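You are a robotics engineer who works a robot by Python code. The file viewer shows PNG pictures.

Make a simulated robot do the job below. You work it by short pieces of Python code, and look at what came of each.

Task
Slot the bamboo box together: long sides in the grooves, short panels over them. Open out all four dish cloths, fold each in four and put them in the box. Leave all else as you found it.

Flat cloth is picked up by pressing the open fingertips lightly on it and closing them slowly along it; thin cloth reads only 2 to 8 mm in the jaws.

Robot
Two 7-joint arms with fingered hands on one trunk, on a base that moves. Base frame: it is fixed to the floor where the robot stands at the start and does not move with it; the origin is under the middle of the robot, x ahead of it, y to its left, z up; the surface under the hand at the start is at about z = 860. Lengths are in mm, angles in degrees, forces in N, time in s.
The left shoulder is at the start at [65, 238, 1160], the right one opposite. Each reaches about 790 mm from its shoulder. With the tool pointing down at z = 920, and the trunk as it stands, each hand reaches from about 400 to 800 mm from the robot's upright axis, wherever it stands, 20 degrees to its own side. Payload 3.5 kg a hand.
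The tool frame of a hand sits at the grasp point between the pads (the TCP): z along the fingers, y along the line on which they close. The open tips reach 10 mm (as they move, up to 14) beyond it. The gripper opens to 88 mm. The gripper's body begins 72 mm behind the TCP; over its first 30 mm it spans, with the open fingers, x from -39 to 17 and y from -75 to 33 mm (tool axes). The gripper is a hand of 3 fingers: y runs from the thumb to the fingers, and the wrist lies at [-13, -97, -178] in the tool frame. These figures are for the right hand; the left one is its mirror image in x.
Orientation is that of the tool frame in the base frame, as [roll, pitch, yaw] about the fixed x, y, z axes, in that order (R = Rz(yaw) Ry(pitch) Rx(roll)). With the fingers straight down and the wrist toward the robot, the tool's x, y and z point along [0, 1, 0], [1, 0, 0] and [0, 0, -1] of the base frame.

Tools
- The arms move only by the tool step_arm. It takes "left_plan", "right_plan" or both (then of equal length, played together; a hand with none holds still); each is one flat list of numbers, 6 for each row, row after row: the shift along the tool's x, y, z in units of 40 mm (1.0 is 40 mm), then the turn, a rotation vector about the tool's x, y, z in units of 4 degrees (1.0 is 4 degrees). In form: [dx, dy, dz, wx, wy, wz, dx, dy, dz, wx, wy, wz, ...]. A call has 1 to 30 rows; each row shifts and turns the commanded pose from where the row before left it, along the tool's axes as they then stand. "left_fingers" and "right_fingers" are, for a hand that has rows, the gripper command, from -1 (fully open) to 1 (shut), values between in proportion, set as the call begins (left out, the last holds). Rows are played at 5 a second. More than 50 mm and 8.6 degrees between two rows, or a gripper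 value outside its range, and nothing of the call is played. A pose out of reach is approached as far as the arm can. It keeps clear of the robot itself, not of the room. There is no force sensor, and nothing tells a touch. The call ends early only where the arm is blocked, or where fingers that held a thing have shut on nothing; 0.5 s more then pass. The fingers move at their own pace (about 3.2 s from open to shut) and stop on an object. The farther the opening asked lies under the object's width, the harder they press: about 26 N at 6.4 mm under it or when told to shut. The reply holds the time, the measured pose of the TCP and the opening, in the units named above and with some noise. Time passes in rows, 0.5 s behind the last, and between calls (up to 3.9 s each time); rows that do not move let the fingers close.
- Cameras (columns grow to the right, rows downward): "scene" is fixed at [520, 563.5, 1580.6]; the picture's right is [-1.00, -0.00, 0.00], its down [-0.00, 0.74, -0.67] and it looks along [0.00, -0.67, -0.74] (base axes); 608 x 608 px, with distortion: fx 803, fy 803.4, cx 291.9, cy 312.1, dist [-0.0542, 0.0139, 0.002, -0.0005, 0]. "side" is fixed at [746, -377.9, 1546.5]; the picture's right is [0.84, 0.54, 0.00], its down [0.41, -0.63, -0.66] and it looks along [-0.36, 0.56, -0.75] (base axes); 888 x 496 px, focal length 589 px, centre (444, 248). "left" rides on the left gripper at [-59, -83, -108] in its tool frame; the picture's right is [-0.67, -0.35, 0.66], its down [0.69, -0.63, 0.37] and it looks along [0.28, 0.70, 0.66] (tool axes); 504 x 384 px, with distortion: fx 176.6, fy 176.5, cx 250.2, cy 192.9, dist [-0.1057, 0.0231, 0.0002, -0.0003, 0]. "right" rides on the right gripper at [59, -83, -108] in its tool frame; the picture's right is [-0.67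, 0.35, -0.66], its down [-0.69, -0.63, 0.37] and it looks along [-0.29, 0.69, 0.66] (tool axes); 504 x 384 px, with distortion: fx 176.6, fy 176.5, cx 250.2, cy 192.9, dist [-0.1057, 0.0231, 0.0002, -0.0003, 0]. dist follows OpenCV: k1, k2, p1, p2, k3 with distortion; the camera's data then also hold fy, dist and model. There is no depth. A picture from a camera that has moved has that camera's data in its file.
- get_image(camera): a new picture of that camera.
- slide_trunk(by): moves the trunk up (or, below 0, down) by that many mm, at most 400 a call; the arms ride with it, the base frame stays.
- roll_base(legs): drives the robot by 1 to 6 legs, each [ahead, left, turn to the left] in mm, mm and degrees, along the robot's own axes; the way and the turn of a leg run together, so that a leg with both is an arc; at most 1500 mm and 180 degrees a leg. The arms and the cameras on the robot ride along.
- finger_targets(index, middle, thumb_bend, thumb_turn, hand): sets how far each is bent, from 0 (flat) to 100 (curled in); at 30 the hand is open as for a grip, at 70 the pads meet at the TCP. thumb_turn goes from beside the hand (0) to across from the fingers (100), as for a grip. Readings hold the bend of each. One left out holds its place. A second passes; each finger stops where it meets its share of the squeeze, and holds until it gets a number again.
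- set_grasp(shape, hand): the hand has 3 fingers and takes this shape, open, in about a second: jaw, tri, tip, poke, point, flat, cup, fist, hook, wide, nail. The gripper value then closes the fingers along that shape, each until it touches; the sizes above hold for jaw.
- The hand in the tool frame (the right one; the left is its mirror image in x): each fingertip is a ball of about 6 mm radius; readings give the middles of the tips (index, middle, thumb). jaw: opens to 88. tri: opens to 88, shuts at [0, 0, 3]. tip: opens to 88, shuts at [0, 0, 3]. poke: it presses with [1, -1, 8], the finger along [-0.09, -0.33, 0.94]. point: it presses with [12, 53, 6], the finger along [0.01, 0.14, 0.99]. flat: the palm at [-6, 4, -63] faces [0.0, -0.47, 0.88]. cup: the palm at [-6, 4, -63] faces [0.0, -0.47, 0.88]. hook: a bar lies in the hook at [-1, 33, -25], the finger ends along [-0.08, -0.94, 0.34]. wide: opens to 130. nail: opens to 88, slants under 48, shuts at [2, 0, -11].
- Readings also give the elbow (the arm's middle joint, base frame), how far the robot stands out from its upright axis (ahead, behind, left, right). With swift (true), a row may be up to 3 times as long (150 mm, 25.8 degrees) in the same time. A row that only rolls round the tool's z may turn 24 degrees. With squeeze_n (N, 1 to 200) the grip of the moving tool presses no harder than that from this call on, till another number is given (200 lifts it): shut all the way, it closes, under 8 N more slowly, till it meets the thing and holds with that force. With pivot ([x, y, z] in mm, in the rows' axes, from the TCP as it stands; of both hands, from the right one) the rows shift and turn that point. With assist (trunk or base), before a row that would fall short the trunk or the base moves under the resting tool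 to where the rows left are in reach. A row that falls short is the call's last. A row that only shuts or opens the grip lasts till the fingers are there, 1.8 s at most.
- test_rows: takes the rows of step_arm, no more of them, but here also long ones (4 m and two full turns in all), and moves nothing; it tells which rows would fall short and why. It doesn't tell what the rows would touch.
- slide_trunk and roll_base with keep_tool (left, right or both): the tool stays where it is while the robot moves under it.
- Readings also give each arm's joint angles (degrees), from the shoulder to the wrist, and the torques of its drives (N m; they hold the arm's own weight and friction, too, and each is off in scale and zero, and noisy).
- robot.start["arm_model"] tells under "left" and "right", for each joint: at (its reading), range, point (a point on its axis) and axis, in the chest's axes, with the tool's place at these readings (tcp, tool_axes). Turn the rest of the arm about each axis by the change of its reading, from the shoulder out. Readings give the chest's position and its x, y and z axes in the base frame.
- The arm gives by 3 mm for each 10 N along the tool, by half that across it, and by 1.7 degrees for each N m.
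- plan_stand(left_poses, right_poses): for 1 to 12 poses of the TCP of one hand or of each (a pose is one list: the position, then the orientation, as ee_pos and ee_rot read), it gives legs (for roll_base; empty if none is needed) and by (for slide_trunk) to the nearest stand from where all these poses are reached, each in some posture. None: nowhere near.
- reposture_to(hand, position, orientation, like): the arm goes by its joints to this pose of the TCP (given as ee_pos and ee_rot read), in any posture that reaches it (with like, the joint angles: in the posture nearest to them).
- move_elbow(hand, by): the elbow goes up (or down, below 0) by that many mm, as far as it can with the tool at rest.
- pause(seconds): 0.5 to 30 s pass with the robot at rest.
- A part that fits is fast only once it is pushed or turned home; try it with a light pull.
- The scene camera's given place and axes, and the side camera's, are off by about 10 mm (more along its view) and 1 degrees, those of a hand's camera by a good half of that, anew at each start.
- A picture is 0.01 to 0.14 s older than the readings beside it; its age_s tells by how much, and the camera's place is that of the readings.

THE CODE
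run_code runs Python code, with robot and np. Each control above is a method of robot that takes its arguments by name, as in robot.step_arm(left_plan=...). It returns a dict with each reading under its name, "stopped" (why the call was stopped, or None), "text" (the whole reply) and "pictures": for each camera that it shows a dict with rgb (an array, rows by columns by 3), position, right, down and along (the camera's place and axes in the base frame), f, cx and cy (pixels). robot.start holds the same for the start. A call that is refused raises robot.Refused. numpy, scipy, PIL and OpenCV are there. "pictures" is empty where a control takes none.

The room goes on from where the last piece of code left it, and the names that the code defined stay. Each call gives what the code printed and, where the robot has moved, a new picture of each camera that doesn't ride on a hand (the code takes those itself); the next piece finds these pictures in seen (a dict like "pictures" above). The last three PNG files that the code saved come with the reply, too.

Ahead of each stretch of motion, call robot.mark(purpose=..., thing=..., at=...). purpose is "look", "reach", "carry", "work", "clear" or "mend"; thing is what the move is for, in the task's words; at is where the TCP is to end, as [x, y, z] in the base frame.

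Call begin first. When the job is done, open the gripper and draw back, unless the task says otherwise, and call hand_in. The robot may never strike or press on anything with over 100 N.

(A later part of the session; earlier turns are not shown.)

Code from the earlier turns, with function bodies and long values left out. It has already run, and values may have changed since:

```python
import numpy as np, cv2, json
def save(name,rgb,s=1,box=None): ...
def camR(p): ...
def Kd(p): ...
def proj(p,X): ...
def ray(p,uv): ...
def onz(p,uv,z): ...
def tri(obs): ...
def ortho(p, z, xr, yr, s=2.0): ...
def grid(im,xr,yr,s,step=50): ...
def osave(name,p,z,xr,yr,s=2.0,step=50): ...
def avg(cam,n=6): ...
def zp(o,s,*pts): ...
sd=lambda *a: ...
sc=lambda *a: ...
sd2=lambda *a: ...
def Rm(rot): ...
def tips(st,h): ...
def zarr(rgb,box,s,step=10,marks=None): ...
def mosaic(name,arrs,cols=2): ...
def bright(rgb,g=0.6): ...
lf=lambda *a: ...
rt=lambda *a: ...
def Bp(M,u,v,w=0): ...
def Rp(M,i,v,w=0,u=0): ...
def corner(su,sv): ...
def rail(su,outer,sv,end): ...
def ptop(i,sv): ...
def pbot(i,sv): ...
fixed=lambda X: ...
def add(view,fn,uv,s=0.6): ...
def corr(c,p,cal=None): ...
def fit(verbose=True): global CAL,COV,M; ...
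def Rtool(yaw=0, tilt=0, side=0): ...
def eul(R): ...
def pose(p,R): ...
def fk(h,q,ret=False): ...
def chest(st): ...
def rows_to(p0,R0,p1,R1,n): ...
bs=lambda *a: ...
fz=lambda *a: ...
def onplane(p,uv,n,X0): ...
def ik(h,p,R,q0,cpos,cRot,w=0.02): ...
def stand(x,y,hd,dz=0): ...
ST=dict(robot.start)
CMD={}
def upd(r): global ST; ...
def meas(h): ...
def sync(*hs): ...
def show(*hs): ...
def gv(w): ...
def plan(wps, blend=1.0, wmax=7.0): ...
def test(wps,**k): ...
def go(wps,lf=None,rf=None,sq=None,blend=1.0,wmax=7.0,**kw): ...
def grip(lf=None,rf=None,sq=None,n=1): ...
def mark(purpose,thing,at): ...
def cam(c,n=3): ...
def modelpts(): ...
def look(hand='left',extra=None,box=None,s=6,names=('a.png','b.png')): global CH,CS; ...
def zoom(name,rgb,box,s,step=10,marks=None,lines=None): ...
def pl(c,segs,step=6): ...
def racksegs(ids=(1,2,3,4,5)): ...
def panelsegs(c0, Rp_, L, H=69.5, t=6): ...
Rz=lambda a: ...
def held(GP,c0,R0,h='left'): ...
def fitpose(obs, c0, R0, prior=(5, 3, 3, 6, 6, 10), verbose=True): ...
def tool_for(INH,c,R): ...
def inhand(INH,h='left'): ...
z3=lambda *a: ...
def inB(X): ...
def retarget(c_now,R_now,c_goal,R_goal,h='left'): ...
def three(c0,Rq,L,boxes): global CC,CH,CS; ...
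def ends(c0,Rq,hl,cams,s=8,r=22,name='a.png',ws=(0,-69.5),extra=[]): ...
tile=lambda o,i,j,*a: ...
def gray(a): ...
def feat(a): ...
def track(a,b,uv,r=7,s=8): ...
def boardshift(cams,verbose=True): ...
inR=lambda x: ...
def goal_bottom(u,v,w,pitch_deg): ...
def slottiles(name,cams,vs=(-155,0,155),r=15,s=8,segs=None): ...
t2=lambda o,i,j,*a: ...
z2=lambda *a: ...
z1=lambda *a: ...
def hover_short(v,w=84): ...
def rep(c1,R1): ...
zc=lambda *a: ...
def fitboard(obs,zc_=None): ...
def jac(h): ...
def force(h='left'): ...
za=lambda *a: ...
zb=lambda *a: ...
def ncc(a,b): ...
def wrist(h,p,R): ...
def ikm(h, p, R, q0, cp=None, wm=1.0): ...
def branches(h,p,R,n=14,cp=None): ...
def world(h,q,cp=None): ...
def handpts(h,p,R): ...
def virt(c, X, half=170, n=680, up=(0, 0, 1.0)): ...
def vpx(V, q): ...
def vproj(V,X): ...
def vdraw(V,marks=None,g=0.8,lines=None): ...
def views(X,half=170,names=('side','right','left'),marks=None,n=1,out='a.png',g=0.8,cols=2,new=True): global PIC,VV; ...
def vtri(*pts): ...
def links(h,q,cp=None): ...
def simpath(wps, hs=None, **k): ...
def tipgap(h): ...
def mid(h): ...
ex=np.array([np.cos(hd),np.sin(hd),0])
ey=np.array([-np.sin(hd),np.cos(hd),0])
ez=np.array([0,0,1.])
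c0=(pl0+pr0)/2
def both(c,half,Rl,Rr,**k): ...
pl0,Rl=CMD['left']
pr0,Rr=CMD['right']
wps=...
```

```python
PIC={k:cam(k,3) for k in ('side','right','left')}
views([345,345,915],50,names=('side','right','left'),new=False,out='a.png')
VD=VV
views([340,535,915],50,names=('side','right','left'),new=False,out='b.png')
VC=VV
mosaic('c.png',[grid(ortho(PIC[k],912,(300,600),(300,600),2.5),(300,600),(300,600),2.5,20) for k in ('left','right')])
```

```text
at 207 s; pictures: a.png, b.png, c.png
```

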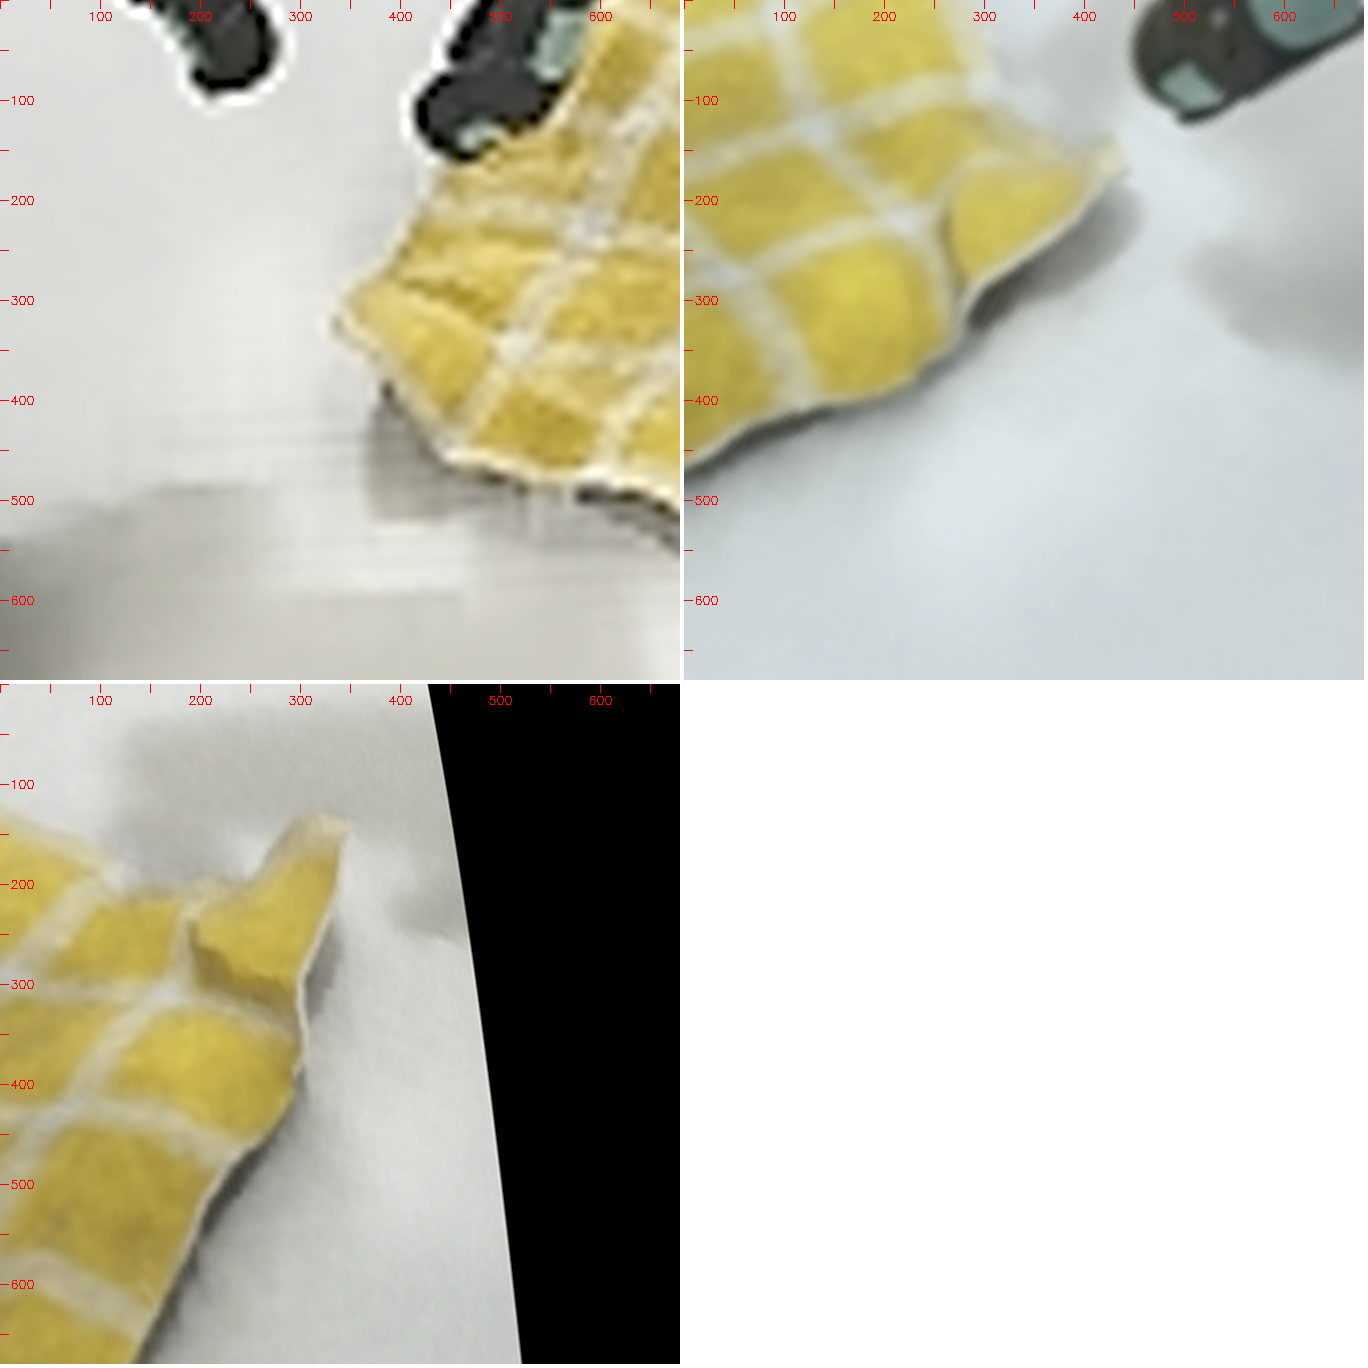

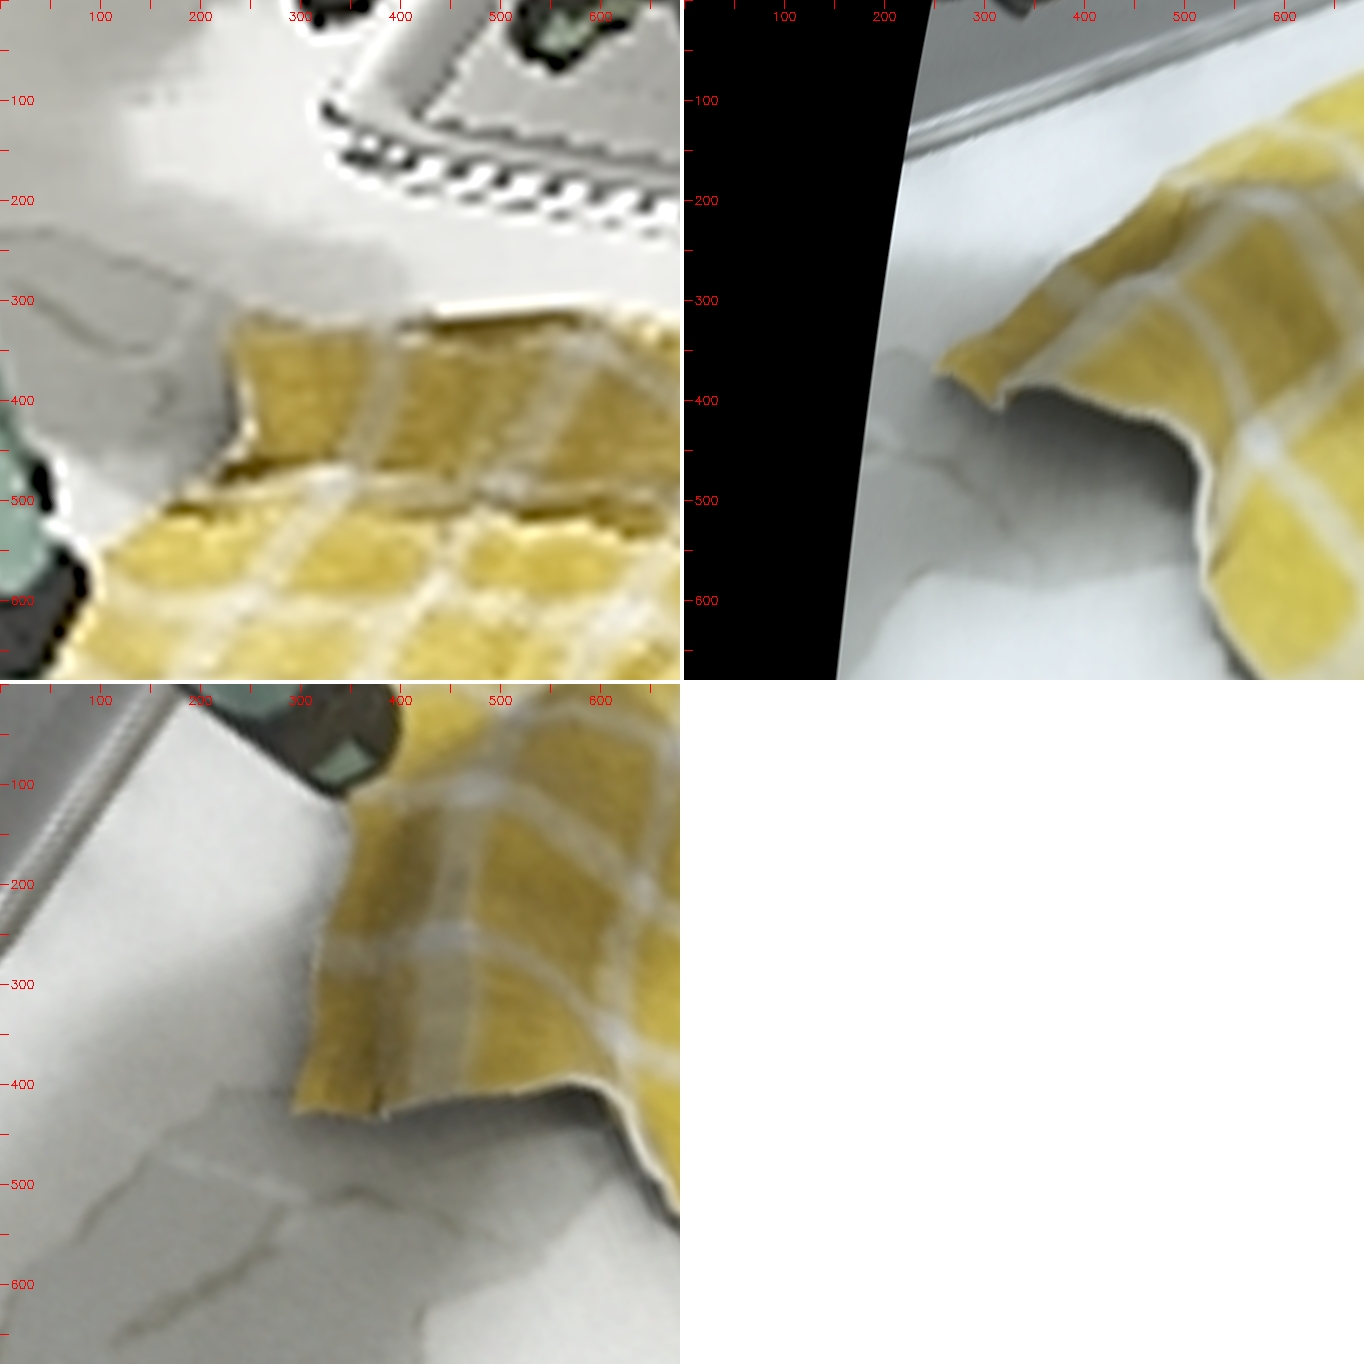

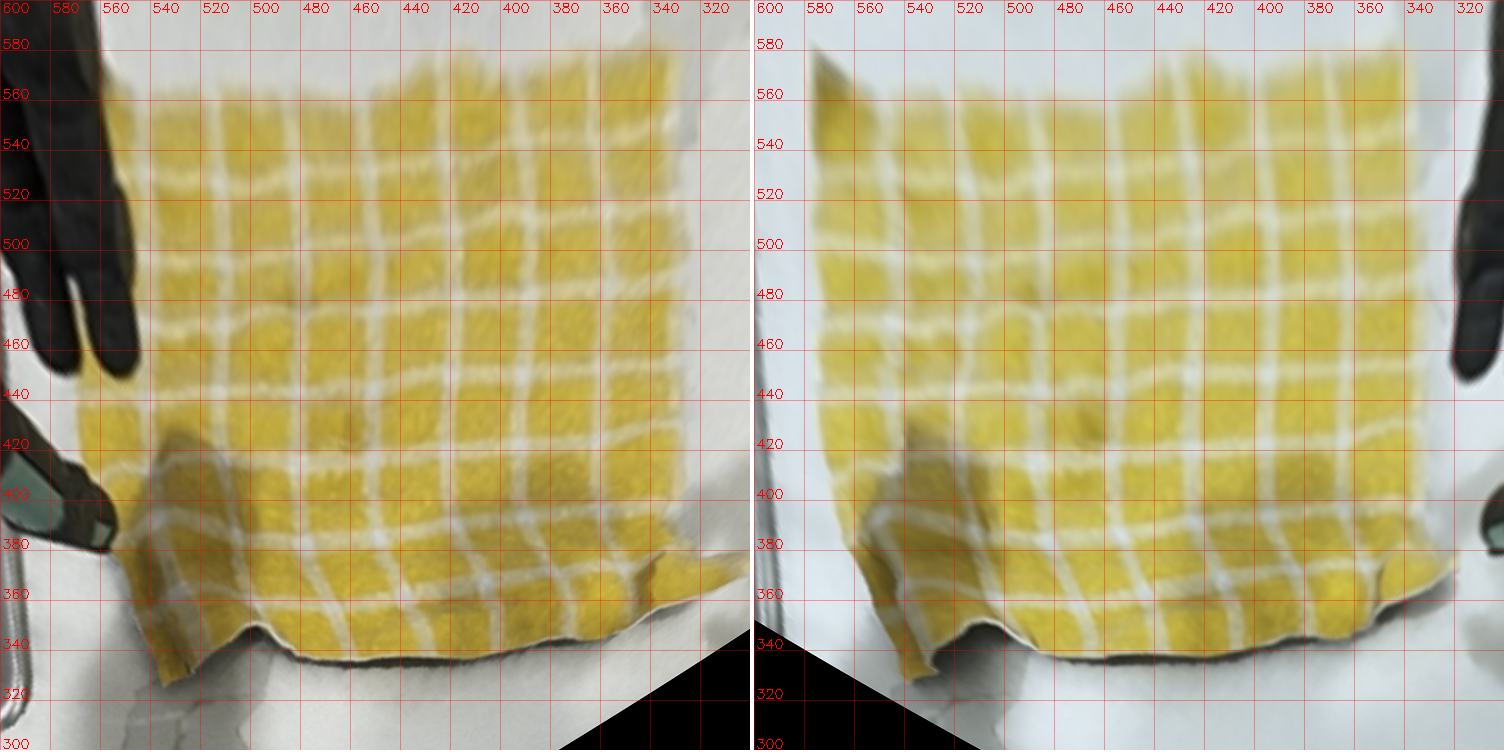

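```python
VV=VC
print('C',vtri((1,(252,371)),(2,(292,428))))
print('C edge 1',vtri((1,(316,406)),(2,(380,432))))
print('C cross',vtri((1,(478,283)),(2,(450,255))))
print('C cross2',vtri((1,(578,200)),(2,(480,108))))
print('side edge at stripe',vtri((1,(370,268)),(2,(318,265))))
print('ridge at near edge',vtri((1,(500,425)),(2,(590,395))))
print('cross b',vtri((1,(578,445)),(2,(620,352))))
VV=VD
print('D',vtri((0,(335,320)),(1,(440,160)),(2,(348,140))))
print('D cross',vtri((0,(520,345)),(1,(235,220)),(2,(185,305))))
print('D side stripe',vtri((0,(455,455)),(1,(290,150)),(2,(190,215))))
print('D near stripe',vtri((1,(275,325)),(2,(300,355))))
print('D cross2',vtri((1,(130,130)),(2,(25,285))))
```

```text
C (array([324.4, 533.8, 916.2]), [[-1.2, 0.2], [-0.5, -0.6]])
C edge 1 (array([329.1, 522.5, 916.8]), [[-0.5, 0.1], [-0.2, -0.3]])
C cross (array([355.8, 525. , 925.9]), [[-1.4, 0.5], [-0.8, -1.0]])
C cross2 (array([378.7, 532.2, 928.7]), [[-0.1, 0.0], [-0.1, -0.1]])
side edge at stripe (array([348.7, 543.1, 918.8]), [[-1.1, 0.3], [-0.5, -0.7]])
ridge at near edge (array([343.1, 498.5, 927.1]), [[-0.6, 0.3], [-0.4, -0.4]])
cross b (array([356.3, 498. , 917.9]), [[-0.1, 0.1], [-0.1, -0.1]])
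D (array([355.4, 326. , 935.7]), [[0.4, -0.2], [-0.4, 1.2], [-0.8, -0.2]])
D cross (array([368.8, 353.5, 917.3]), [[-0.8, -0.1], [0.2, 0.5], [-2.5, 0.6]])
D side stripe (array([376.4, 336.2, 916.4]), [[4.0, -2.1], [1.5, 5.7], [1.5, 2.0]])
D near stripe (array([346.9, 354. , 919.4]), [[-0.7, 0.6], [-0.9, -0.5]])
D cross2 (array([386.3, 365.5, 923.1]), [[-0.2, 0.2], [-0.3, -0.2]])
at 207 s; pictures: none, as the robot has not moved
```

```python
ZP=918.0
def pinchpose(thumb,yaw,w=19,z=ZP):
    d=np.array([np.cos(np.radians(yaw)),np.sin(np.radians(yaw))]); c=np.array(thumb)+d*(w/2+6.5)
    return np.r_[c,z],Rtool(yaw)
PL=pinchpose((334,531),5); PR=pinchpose((357,337),20)
off=np.array([0.3,1.0,0])
wps=[{'left':(PL[0]+off+[0,0,35],PL[1]),'right':(PR[0]+off+[0,0,35],PR[1]),'v':20},
     {'left':(PL[0]+off+[0,0,8],PL[1]),'right':(PR[0]+off+[0,0,8],PR[1]),'v':15},
     {'left':(PL[0]+off,PL[1]),'right':(PR[0]+off,PR[1]),'v':6}]
if test(wps):
    mark('reach','yellow dish cloth',PR[0])
    go(wps,lf=gv(19),rf=gv(19)); show()
    def near(n=2,out='a.png',box=(195,165,325,285)):
        a=cam('left',n); b=cam('right',n)
        mosaic(out,[zoom(None,bright(a['rgb'],0.8),box,5),zoom(None,bright(b['rgb'],0.8),(504-box[2],box[1],504-box[0],box[3]),5)]); return a,b
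    near();
```

```text
7 rows: every row is in reach
left pos [350.9, 532.3, 920.9] rot [179.8, 0.0, 94.9] w 19.7 err [ 0.7 -1.1  2.9] q [37.0, 42.0, -63.0, 120.0, 46.0, -102.0, 108.0] tips [[-4.9, 14.6, 2.8], [9.2, 15.2, 3.3], [-0.3, -14.9, 2.2]]
right pos [372.9, 343.8, 920.1] rot [179.9, -0.1, 110.1] w 20.0 err [0.6 0.3 2.1] q [65.0, 44.0, -92.0, 117.0, 45.0, -79.0, 113.0] tips [[5.3, 14.0, 2.8], [-8.8, 14.2, 2.2], [-0.2, -14.2, 2.1]]
t 208.6 base [-34.1, 381.1, 5.0] chest [-53.6, 379.2, 1280.7]
at 209 s; pictures: scene, side, a.png
```

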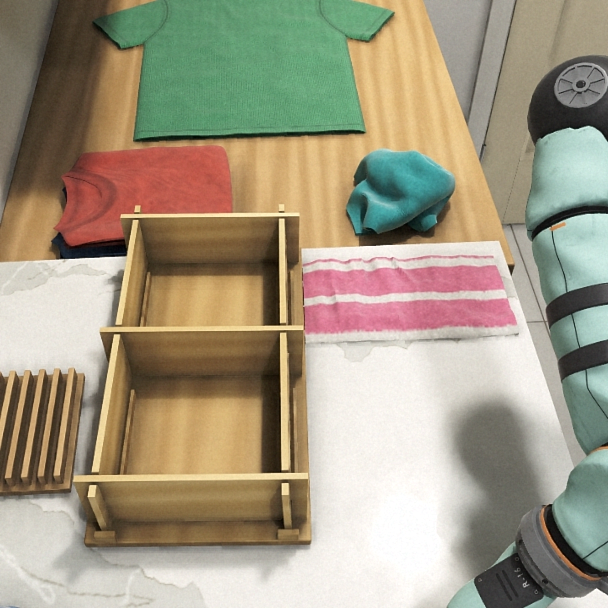

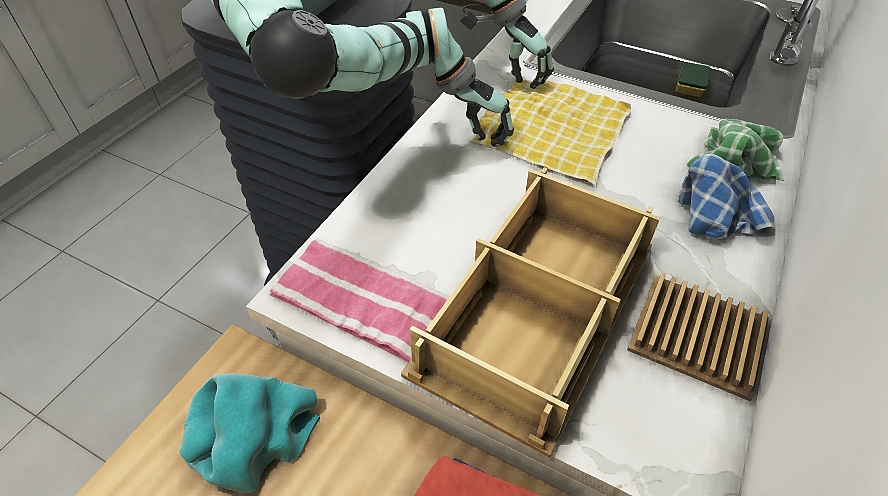

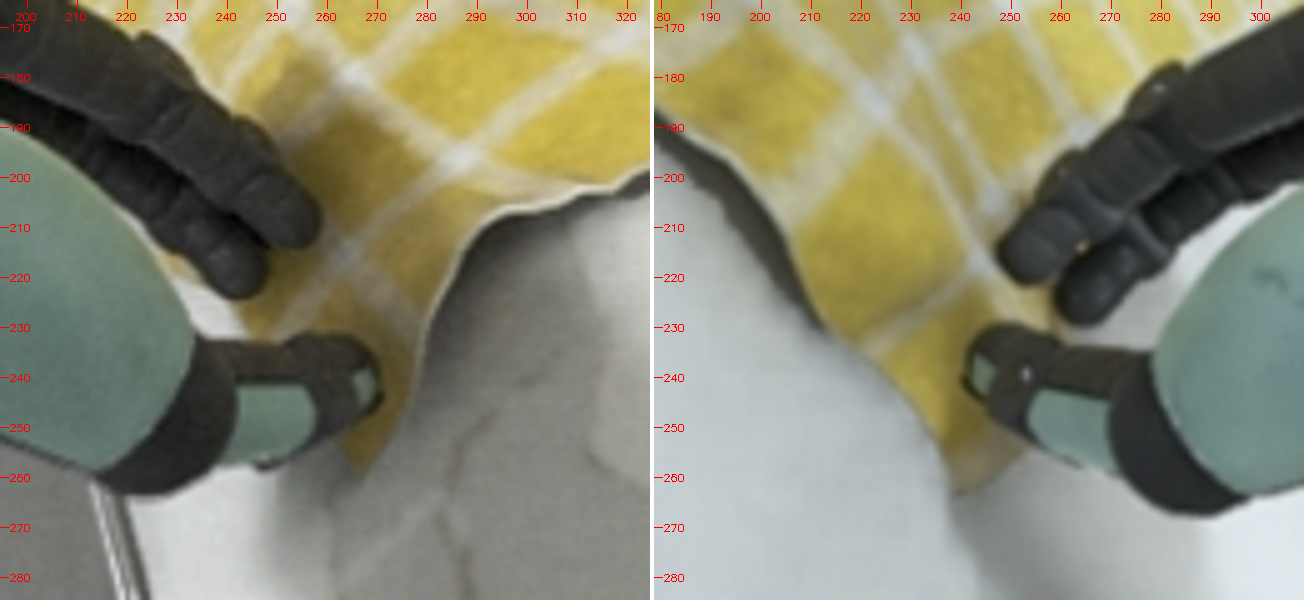

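```python
grip(lf=1,rf=1,sq=7); print(tipgap('left'),tipgap('right'))
a1,b1=near(out='a.png')
if min(tipgap('left'),tipgap('right'))>7:
    mark('work','yellow dish cloth',[550,352,926])
    go([{'left':(PL[0]+[2,2,12],PL[1]),'right':(PR[0]+[2,0,12],PR[1]),'v':8},{'left':(PL[0]+[18,10,42],Rtool(3)),'right':(PR[0]+[14,0,42],Rtool(14)),'v':20}]); show(); print(tipgap('left'),tipgap('right'))
    views([400,440,935],170,n=2,out='b.png')
```

```text
7.2 12.9
left pos [368.6, 541.9, 960.9] rot [-180.0, 0.0, 93.1] w 0.0 err [ 0.7 -0.5  0.9] q [42.0, 46.0, -59.0, 122.0, 54.0, -103.0, 106.0] tips [[-5.0, 0.6, 3.7], [8.4, 2.5, 3.3], [2.2, -5.5, 3.5]]
right pos [386.6, 342.5, 959.7] rot [-180.0, -0.2, 104.0] w 10.1 err [ 0.6  0.  -0.3] q [70.0, 45.0, -89.0, 119.0, 54.0, -86.0, 119.0] tips [[4.6, 6.4, 1.9], [-9.4, 9.3, 2.2], [-0.2, -4.4, -0.1]]
t 212.2 base [-34.1, 381.1, 5.0] chest [-51.8, 379.6, 1281.3]
7.0 12.2
at 212 s; pictures: scene, side, a.png, b.png
```

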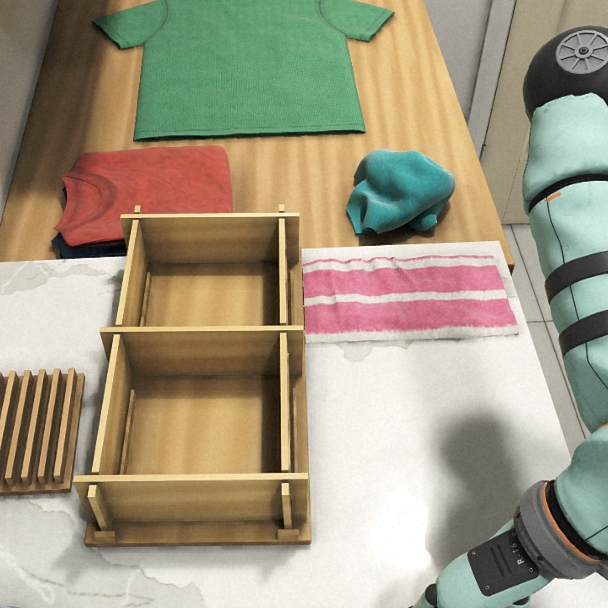

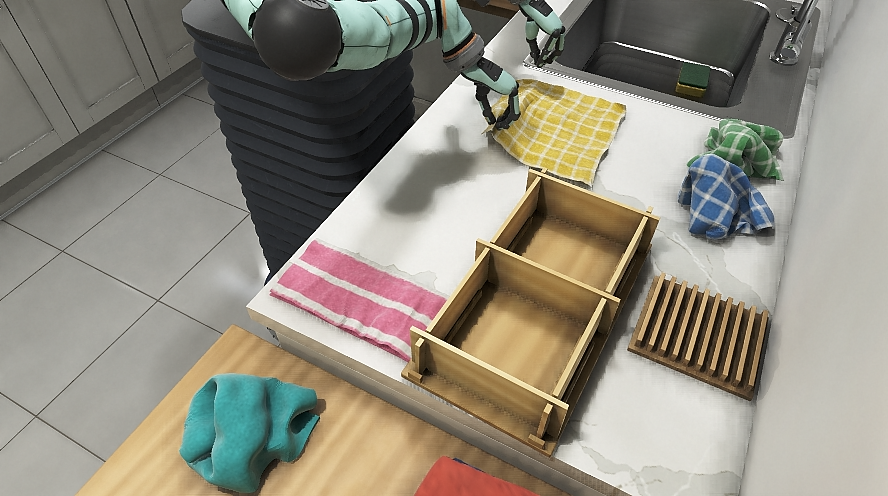

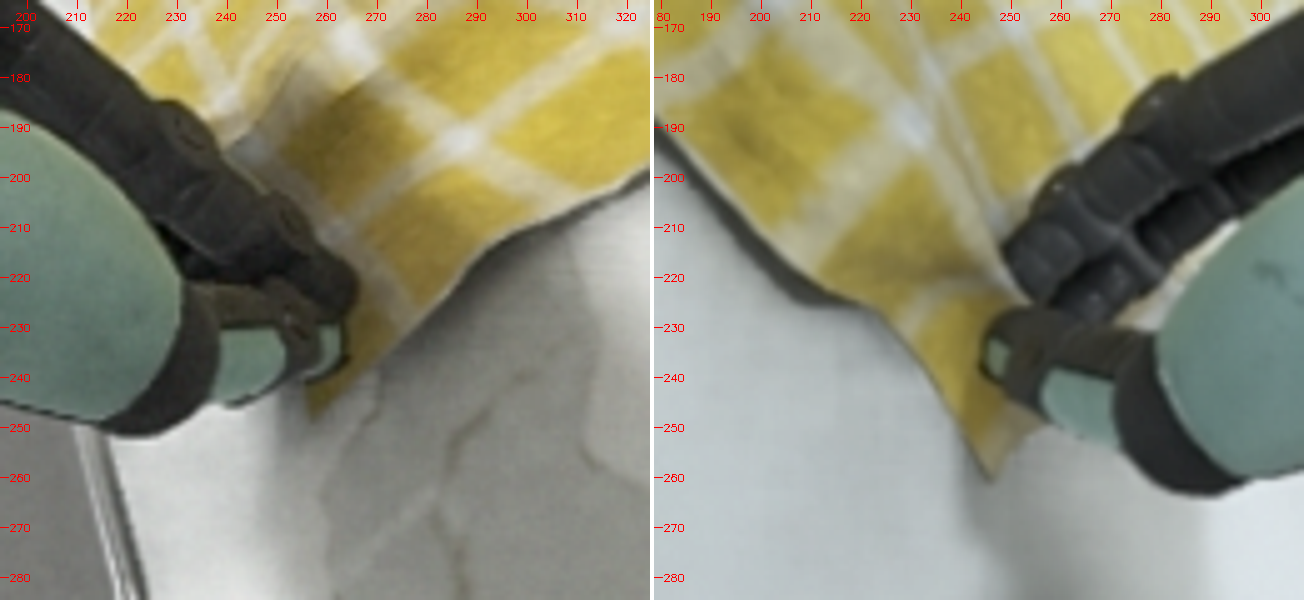

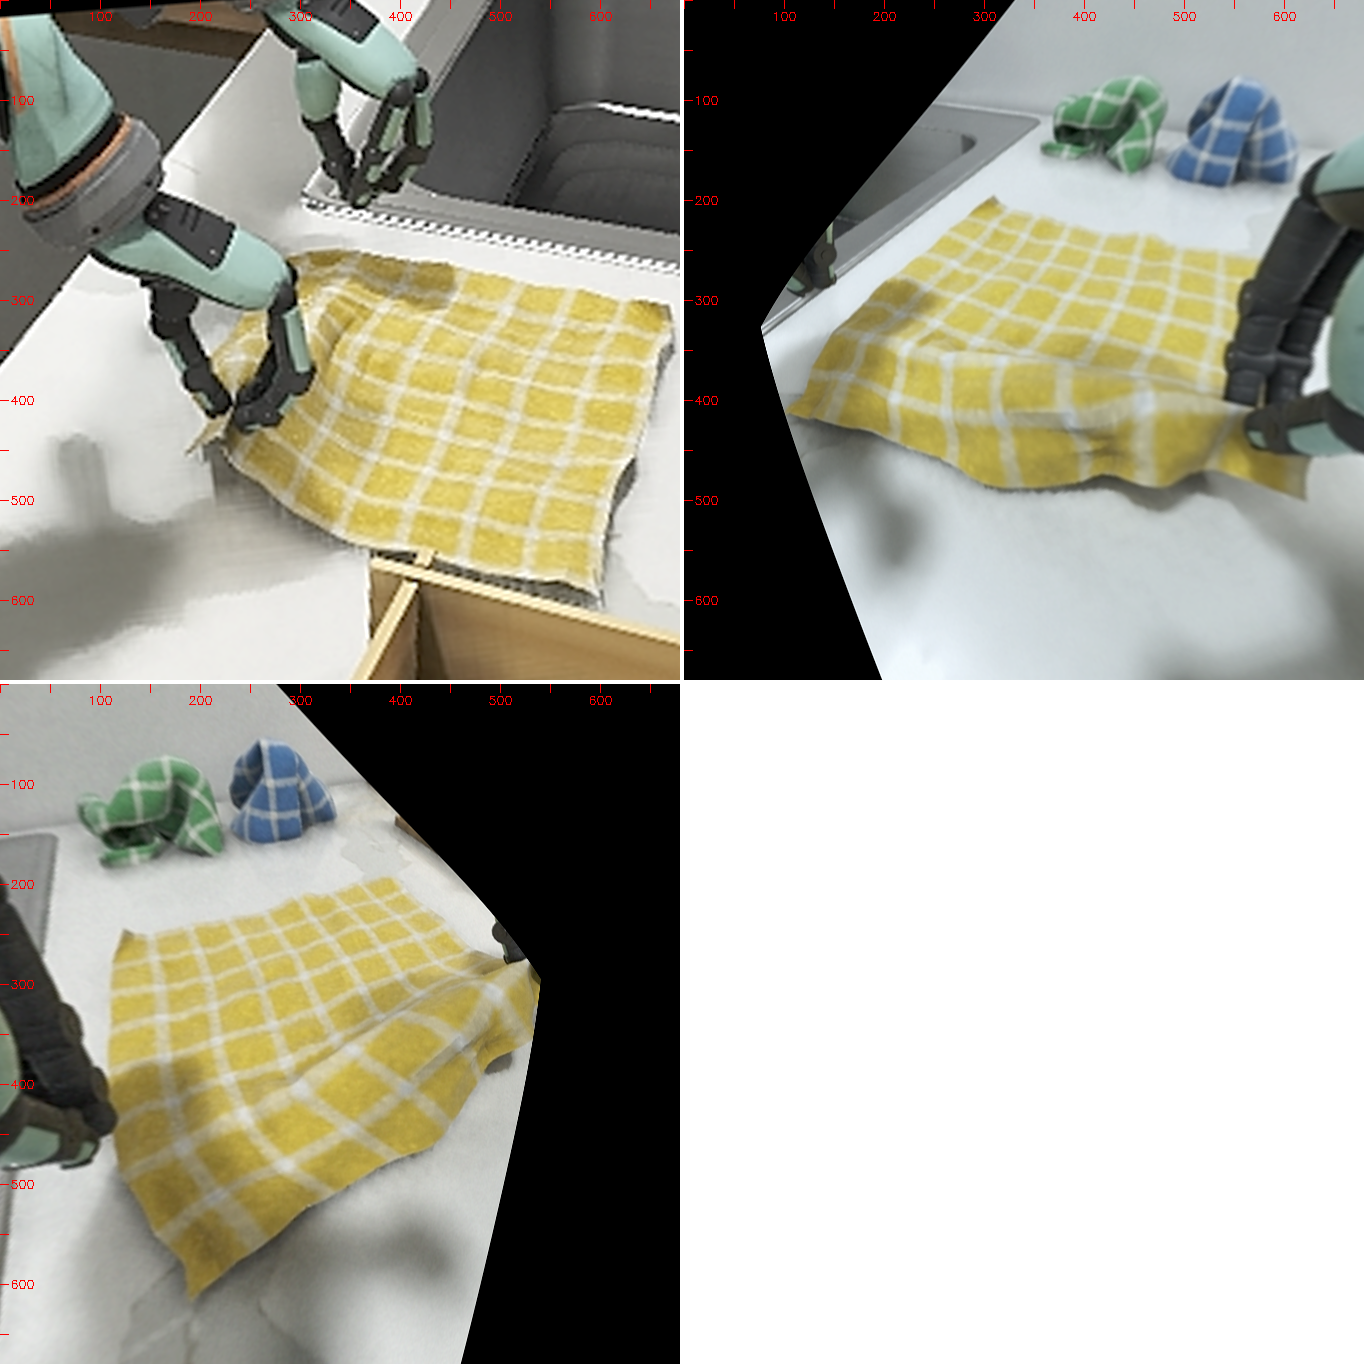

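```python
views([350,520,915],50,names=('right','left'),n=3,out='a.png')
osave('b.png',PIC['left'],912,(290,420),(470,600),5,10)
```

```text
at 212 s; pictures: a.png, b.png
```

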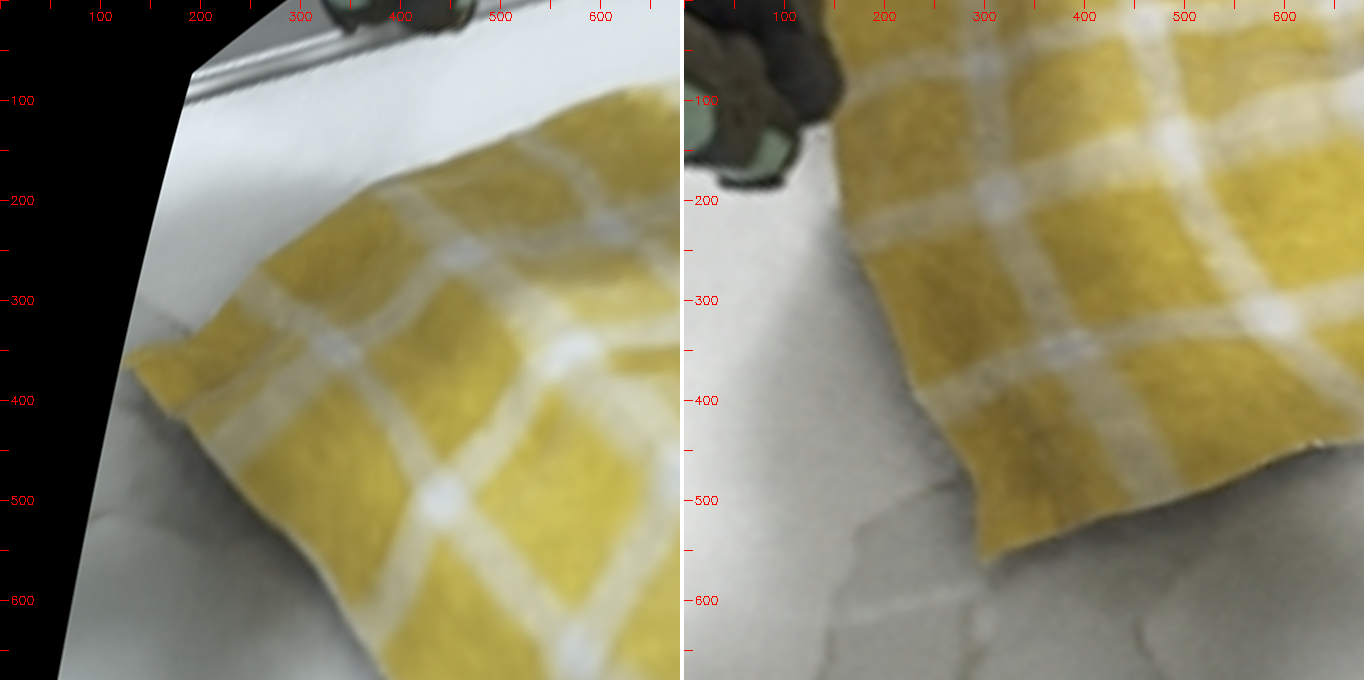

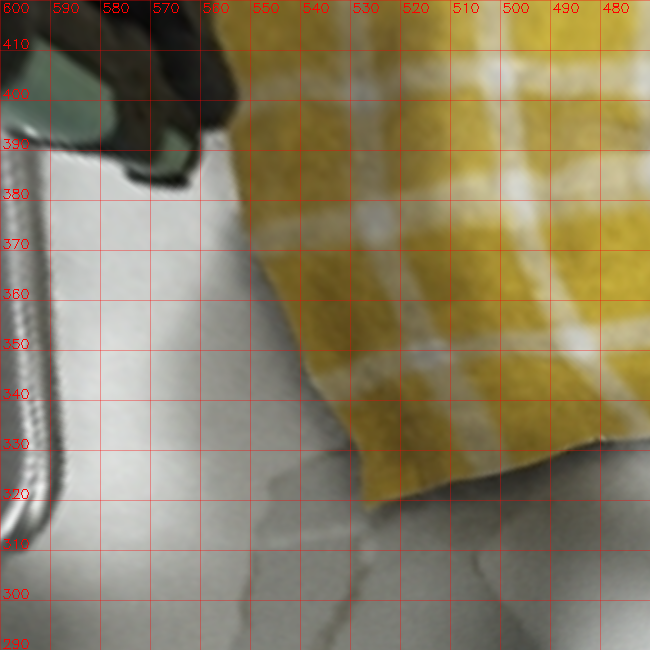

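```python
Cc=vtri((0,(124,360)),(1,(298,563))); X1=vtri((0,(337,348)),(1,(385,345))); X2=vtri((0,(568,355)),(1,(487,150)))
print(Cc,X1,X2)
d=X1[0][:2]-Cc[0][:2]; d/=np.linalg.norm(d); yaw=np.degrees(np.arctan2(d[1],d[0])); print(yaw)
PL=pinchpose(Cc[0][:2]+13*d,yaw,w=22); print(PL[0])
wps=[{'left':(PL[0]+off+[0,0,28],PL[1]),'v':10},{'left':(PL[0]+off+[0,0,8],PL[1]),'v':12},{'left':(PL[0]+off,PL[1]),'v':6}]
if test(wps):
    mark('mend','yellow dish cloth',PL[0])
    go(wps,lf=gv(23)); show('left'); near();
```

```text
(array([318. , 525.2, 917.9]), [[-2.7, -0.1], [-0.8, -1.1]]) (array([345.9, 511.8, 922.5]), [[-0.3, 0.1], [-0.2, -0.2]]) (array([373.2, 496.1, 925.1]), [[-0.4, 0.2], [-0.3, -0.3]])
-25.654356815445073
[345.49337706 511.99529561 918.        ]
9 rows: every row is in reach
left pos [346.6, 511.9, 920.9] rot [179.9, -0.1, 64.3] w 23.4 err [ 0.8 -1.1  2.9] q [40.0, 48.0, -65.0, 120.0, 46.0, -73.0, 72.0] tips [[-5.4, 17.6, 2.8], [10.0, 16.4, 2.4], [1.0, -18.4, 1.7]]
t 214.5 base [-34.1, 381.1, 5.0] chest [-52.7, 379.6, 1281.4]
at 214 s; pictures: scene, side, a.png
```

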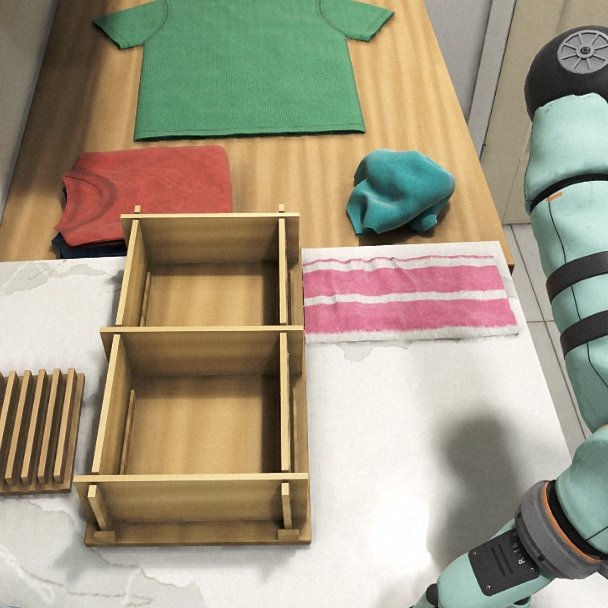

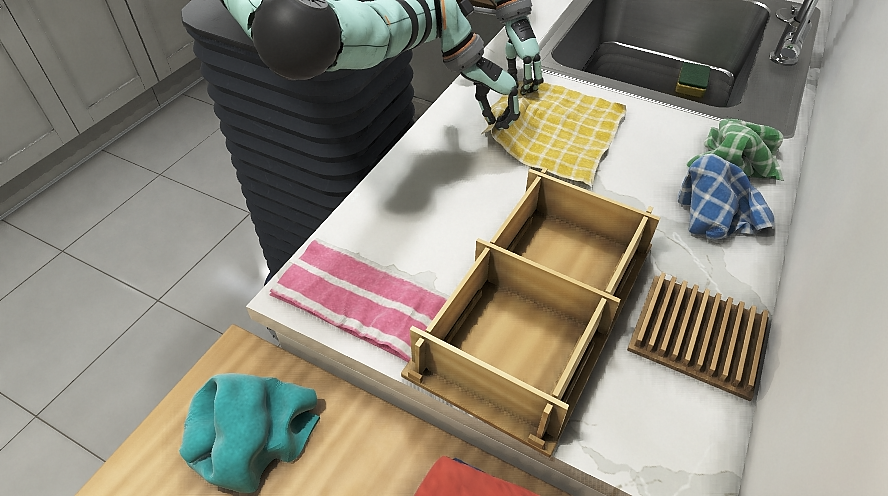

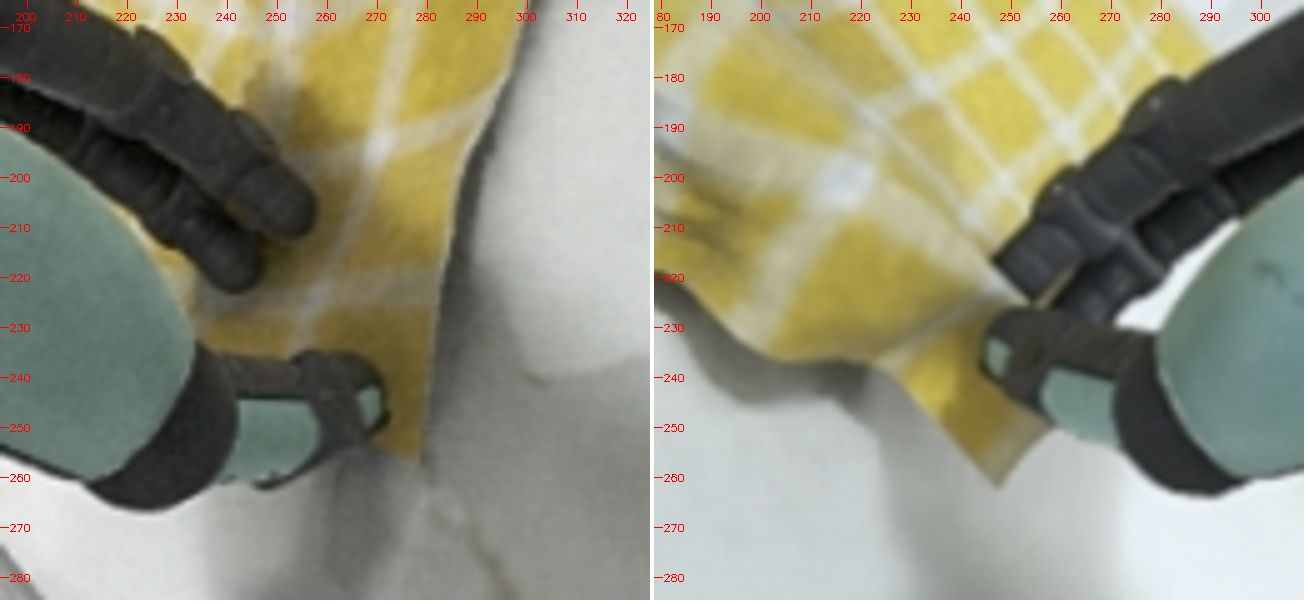

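```python
grip(lf=1,sq=7); show('left'); print(tipgap('left'),tipgap('right'))
near();
```

```text
left pos [346.3, 511.5, 921.1] rot [179.9, -0.1, 64.3] w 0.0 err [ 0.5 -1.5  3.1] q [41.0, 48.0, -65.0, 120.0, 46.0, -73.0, 72.0] tips [[-5.0, 0.3, 2.9], [8.8, -3.5, 3.0], [1.3, -3.8, 2.2]]
t 216.6 base [-34.1, 381.1, 5.0] chest [-52.9, 379.4, 1281.3]
2.2 12.2
at 217 s; pictures: scene, side, a.png
```

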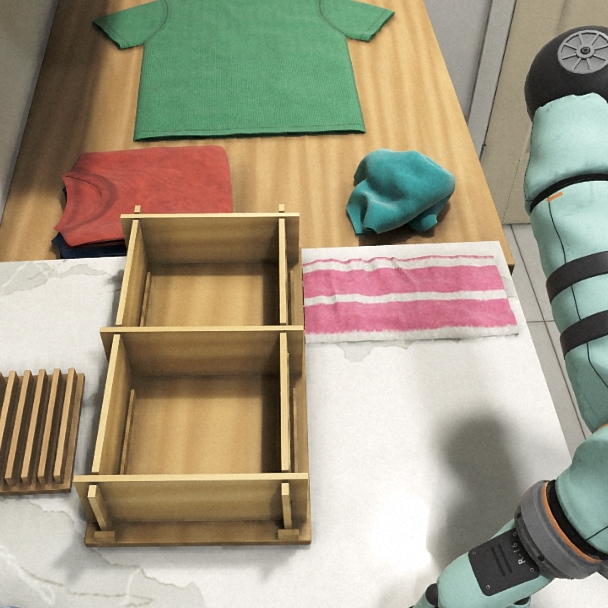

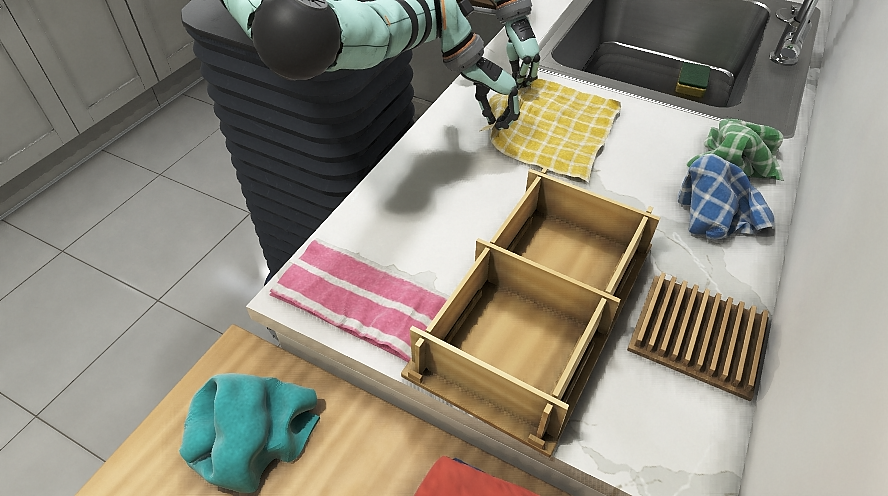

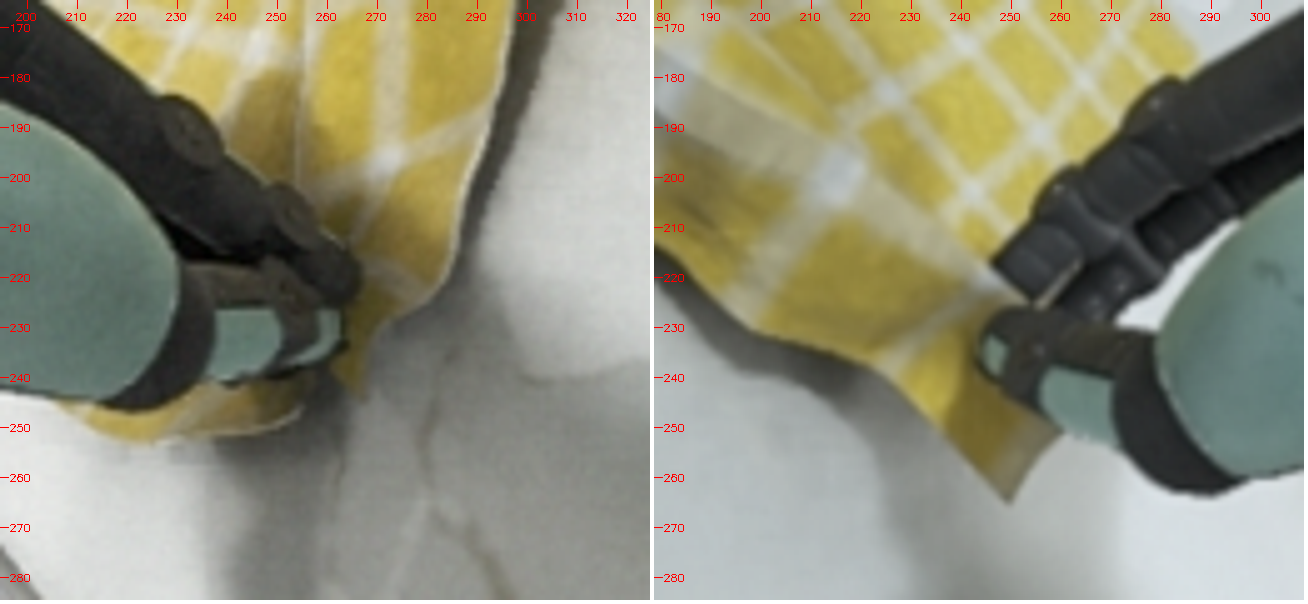

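```python
views([346,511,918],45,n=4,g=0.6); print(ST['left_bend'])
```

```text
[71.0, 72.0, 70.0, 100.0]
at 217 s; pictures: a.png
```

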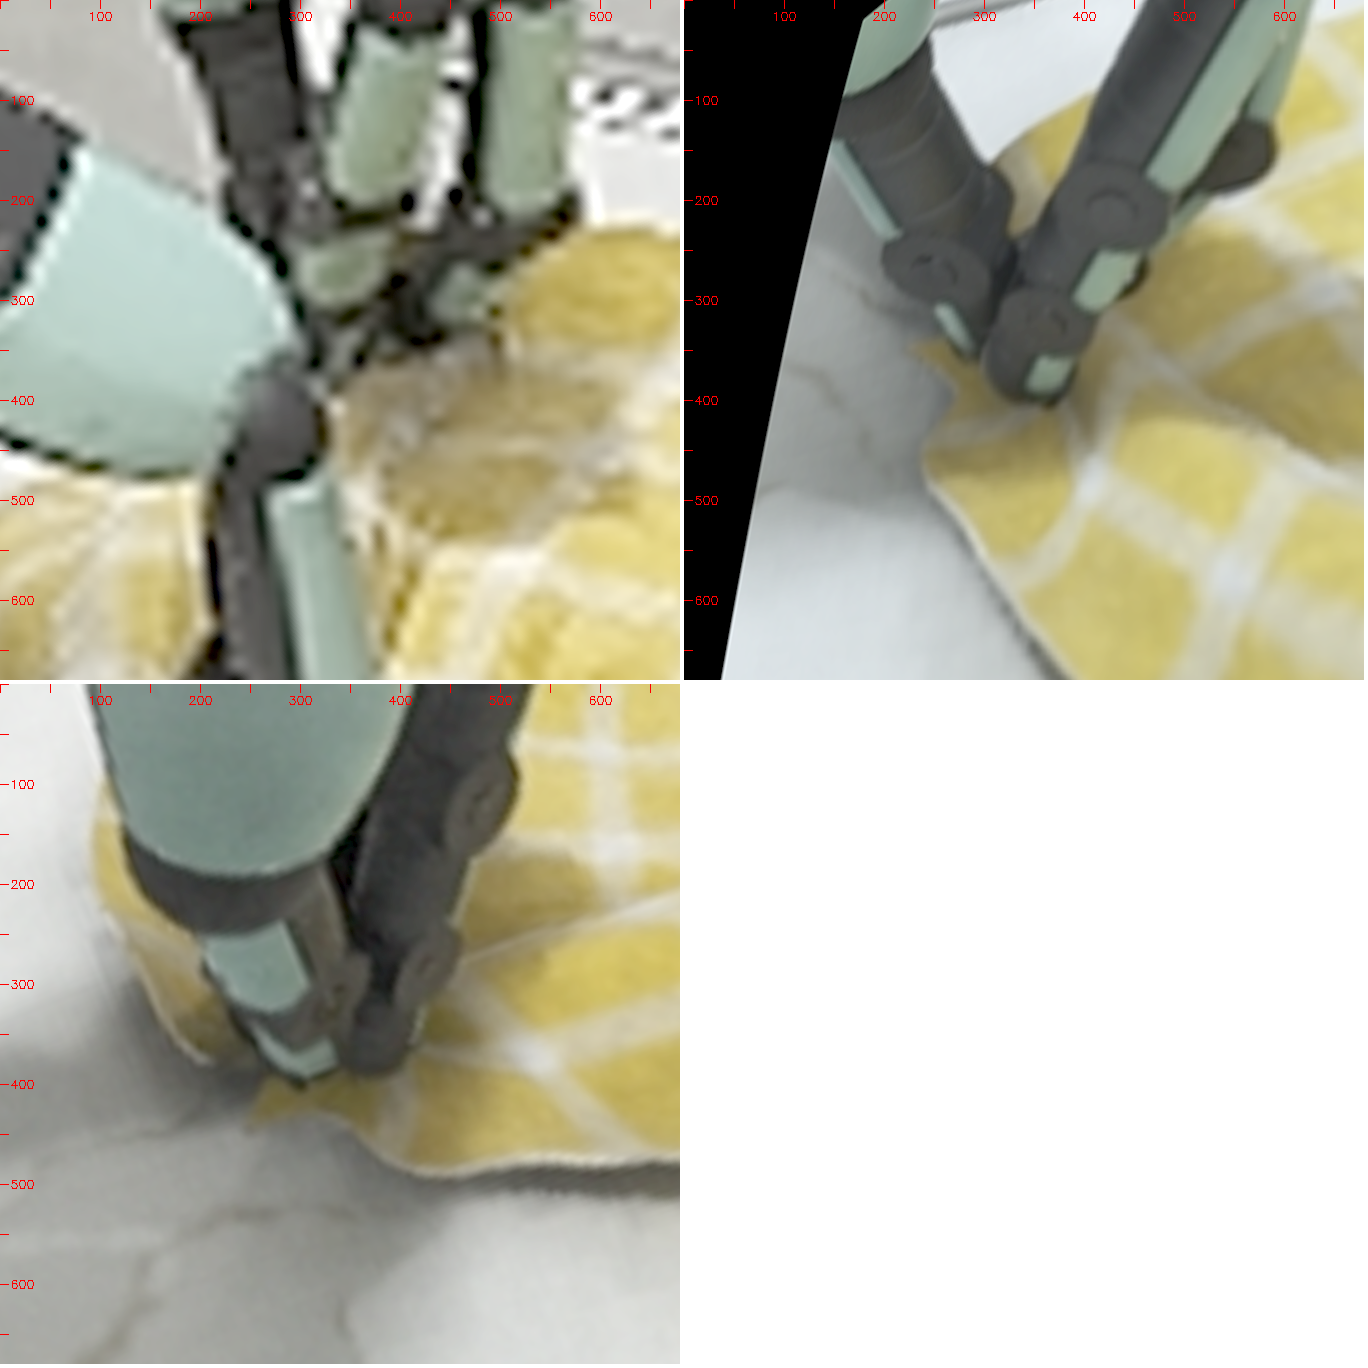

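```python
p0,R0=CMD['left']
go([{'left':(p0+[0,0,12],R0),'v':8},{'left':(p0+8*R0[:,1]+[0,0,26],R0),'v':8}],lf=gv(42)); show('left')
views([345,512,915],55,names=('right','left'),n=3,out='a.png',marks=tips(ST,'left')*[1,1,0]+[0,0,912])
```

```text
left pos [353.5, 509.1, 944.6] rot [179.9, -0.2, 64.4] w 41.0 err [ 0.5 -0.4  0.6] q [43.0, 49.0, -64.0, 121.0, 51.0, -76.0, 73.0] tips [[-4.6, 26.6, 3.2], [9.0, 26.7, 3.3], [-0.3, -28.6, 3.1]]
t 218.2 base [-34.1, 381.1, 5.0] chest [-51.8, 379.7, 1281.3]
at 218 s; pictures: scene, side, a.png
```

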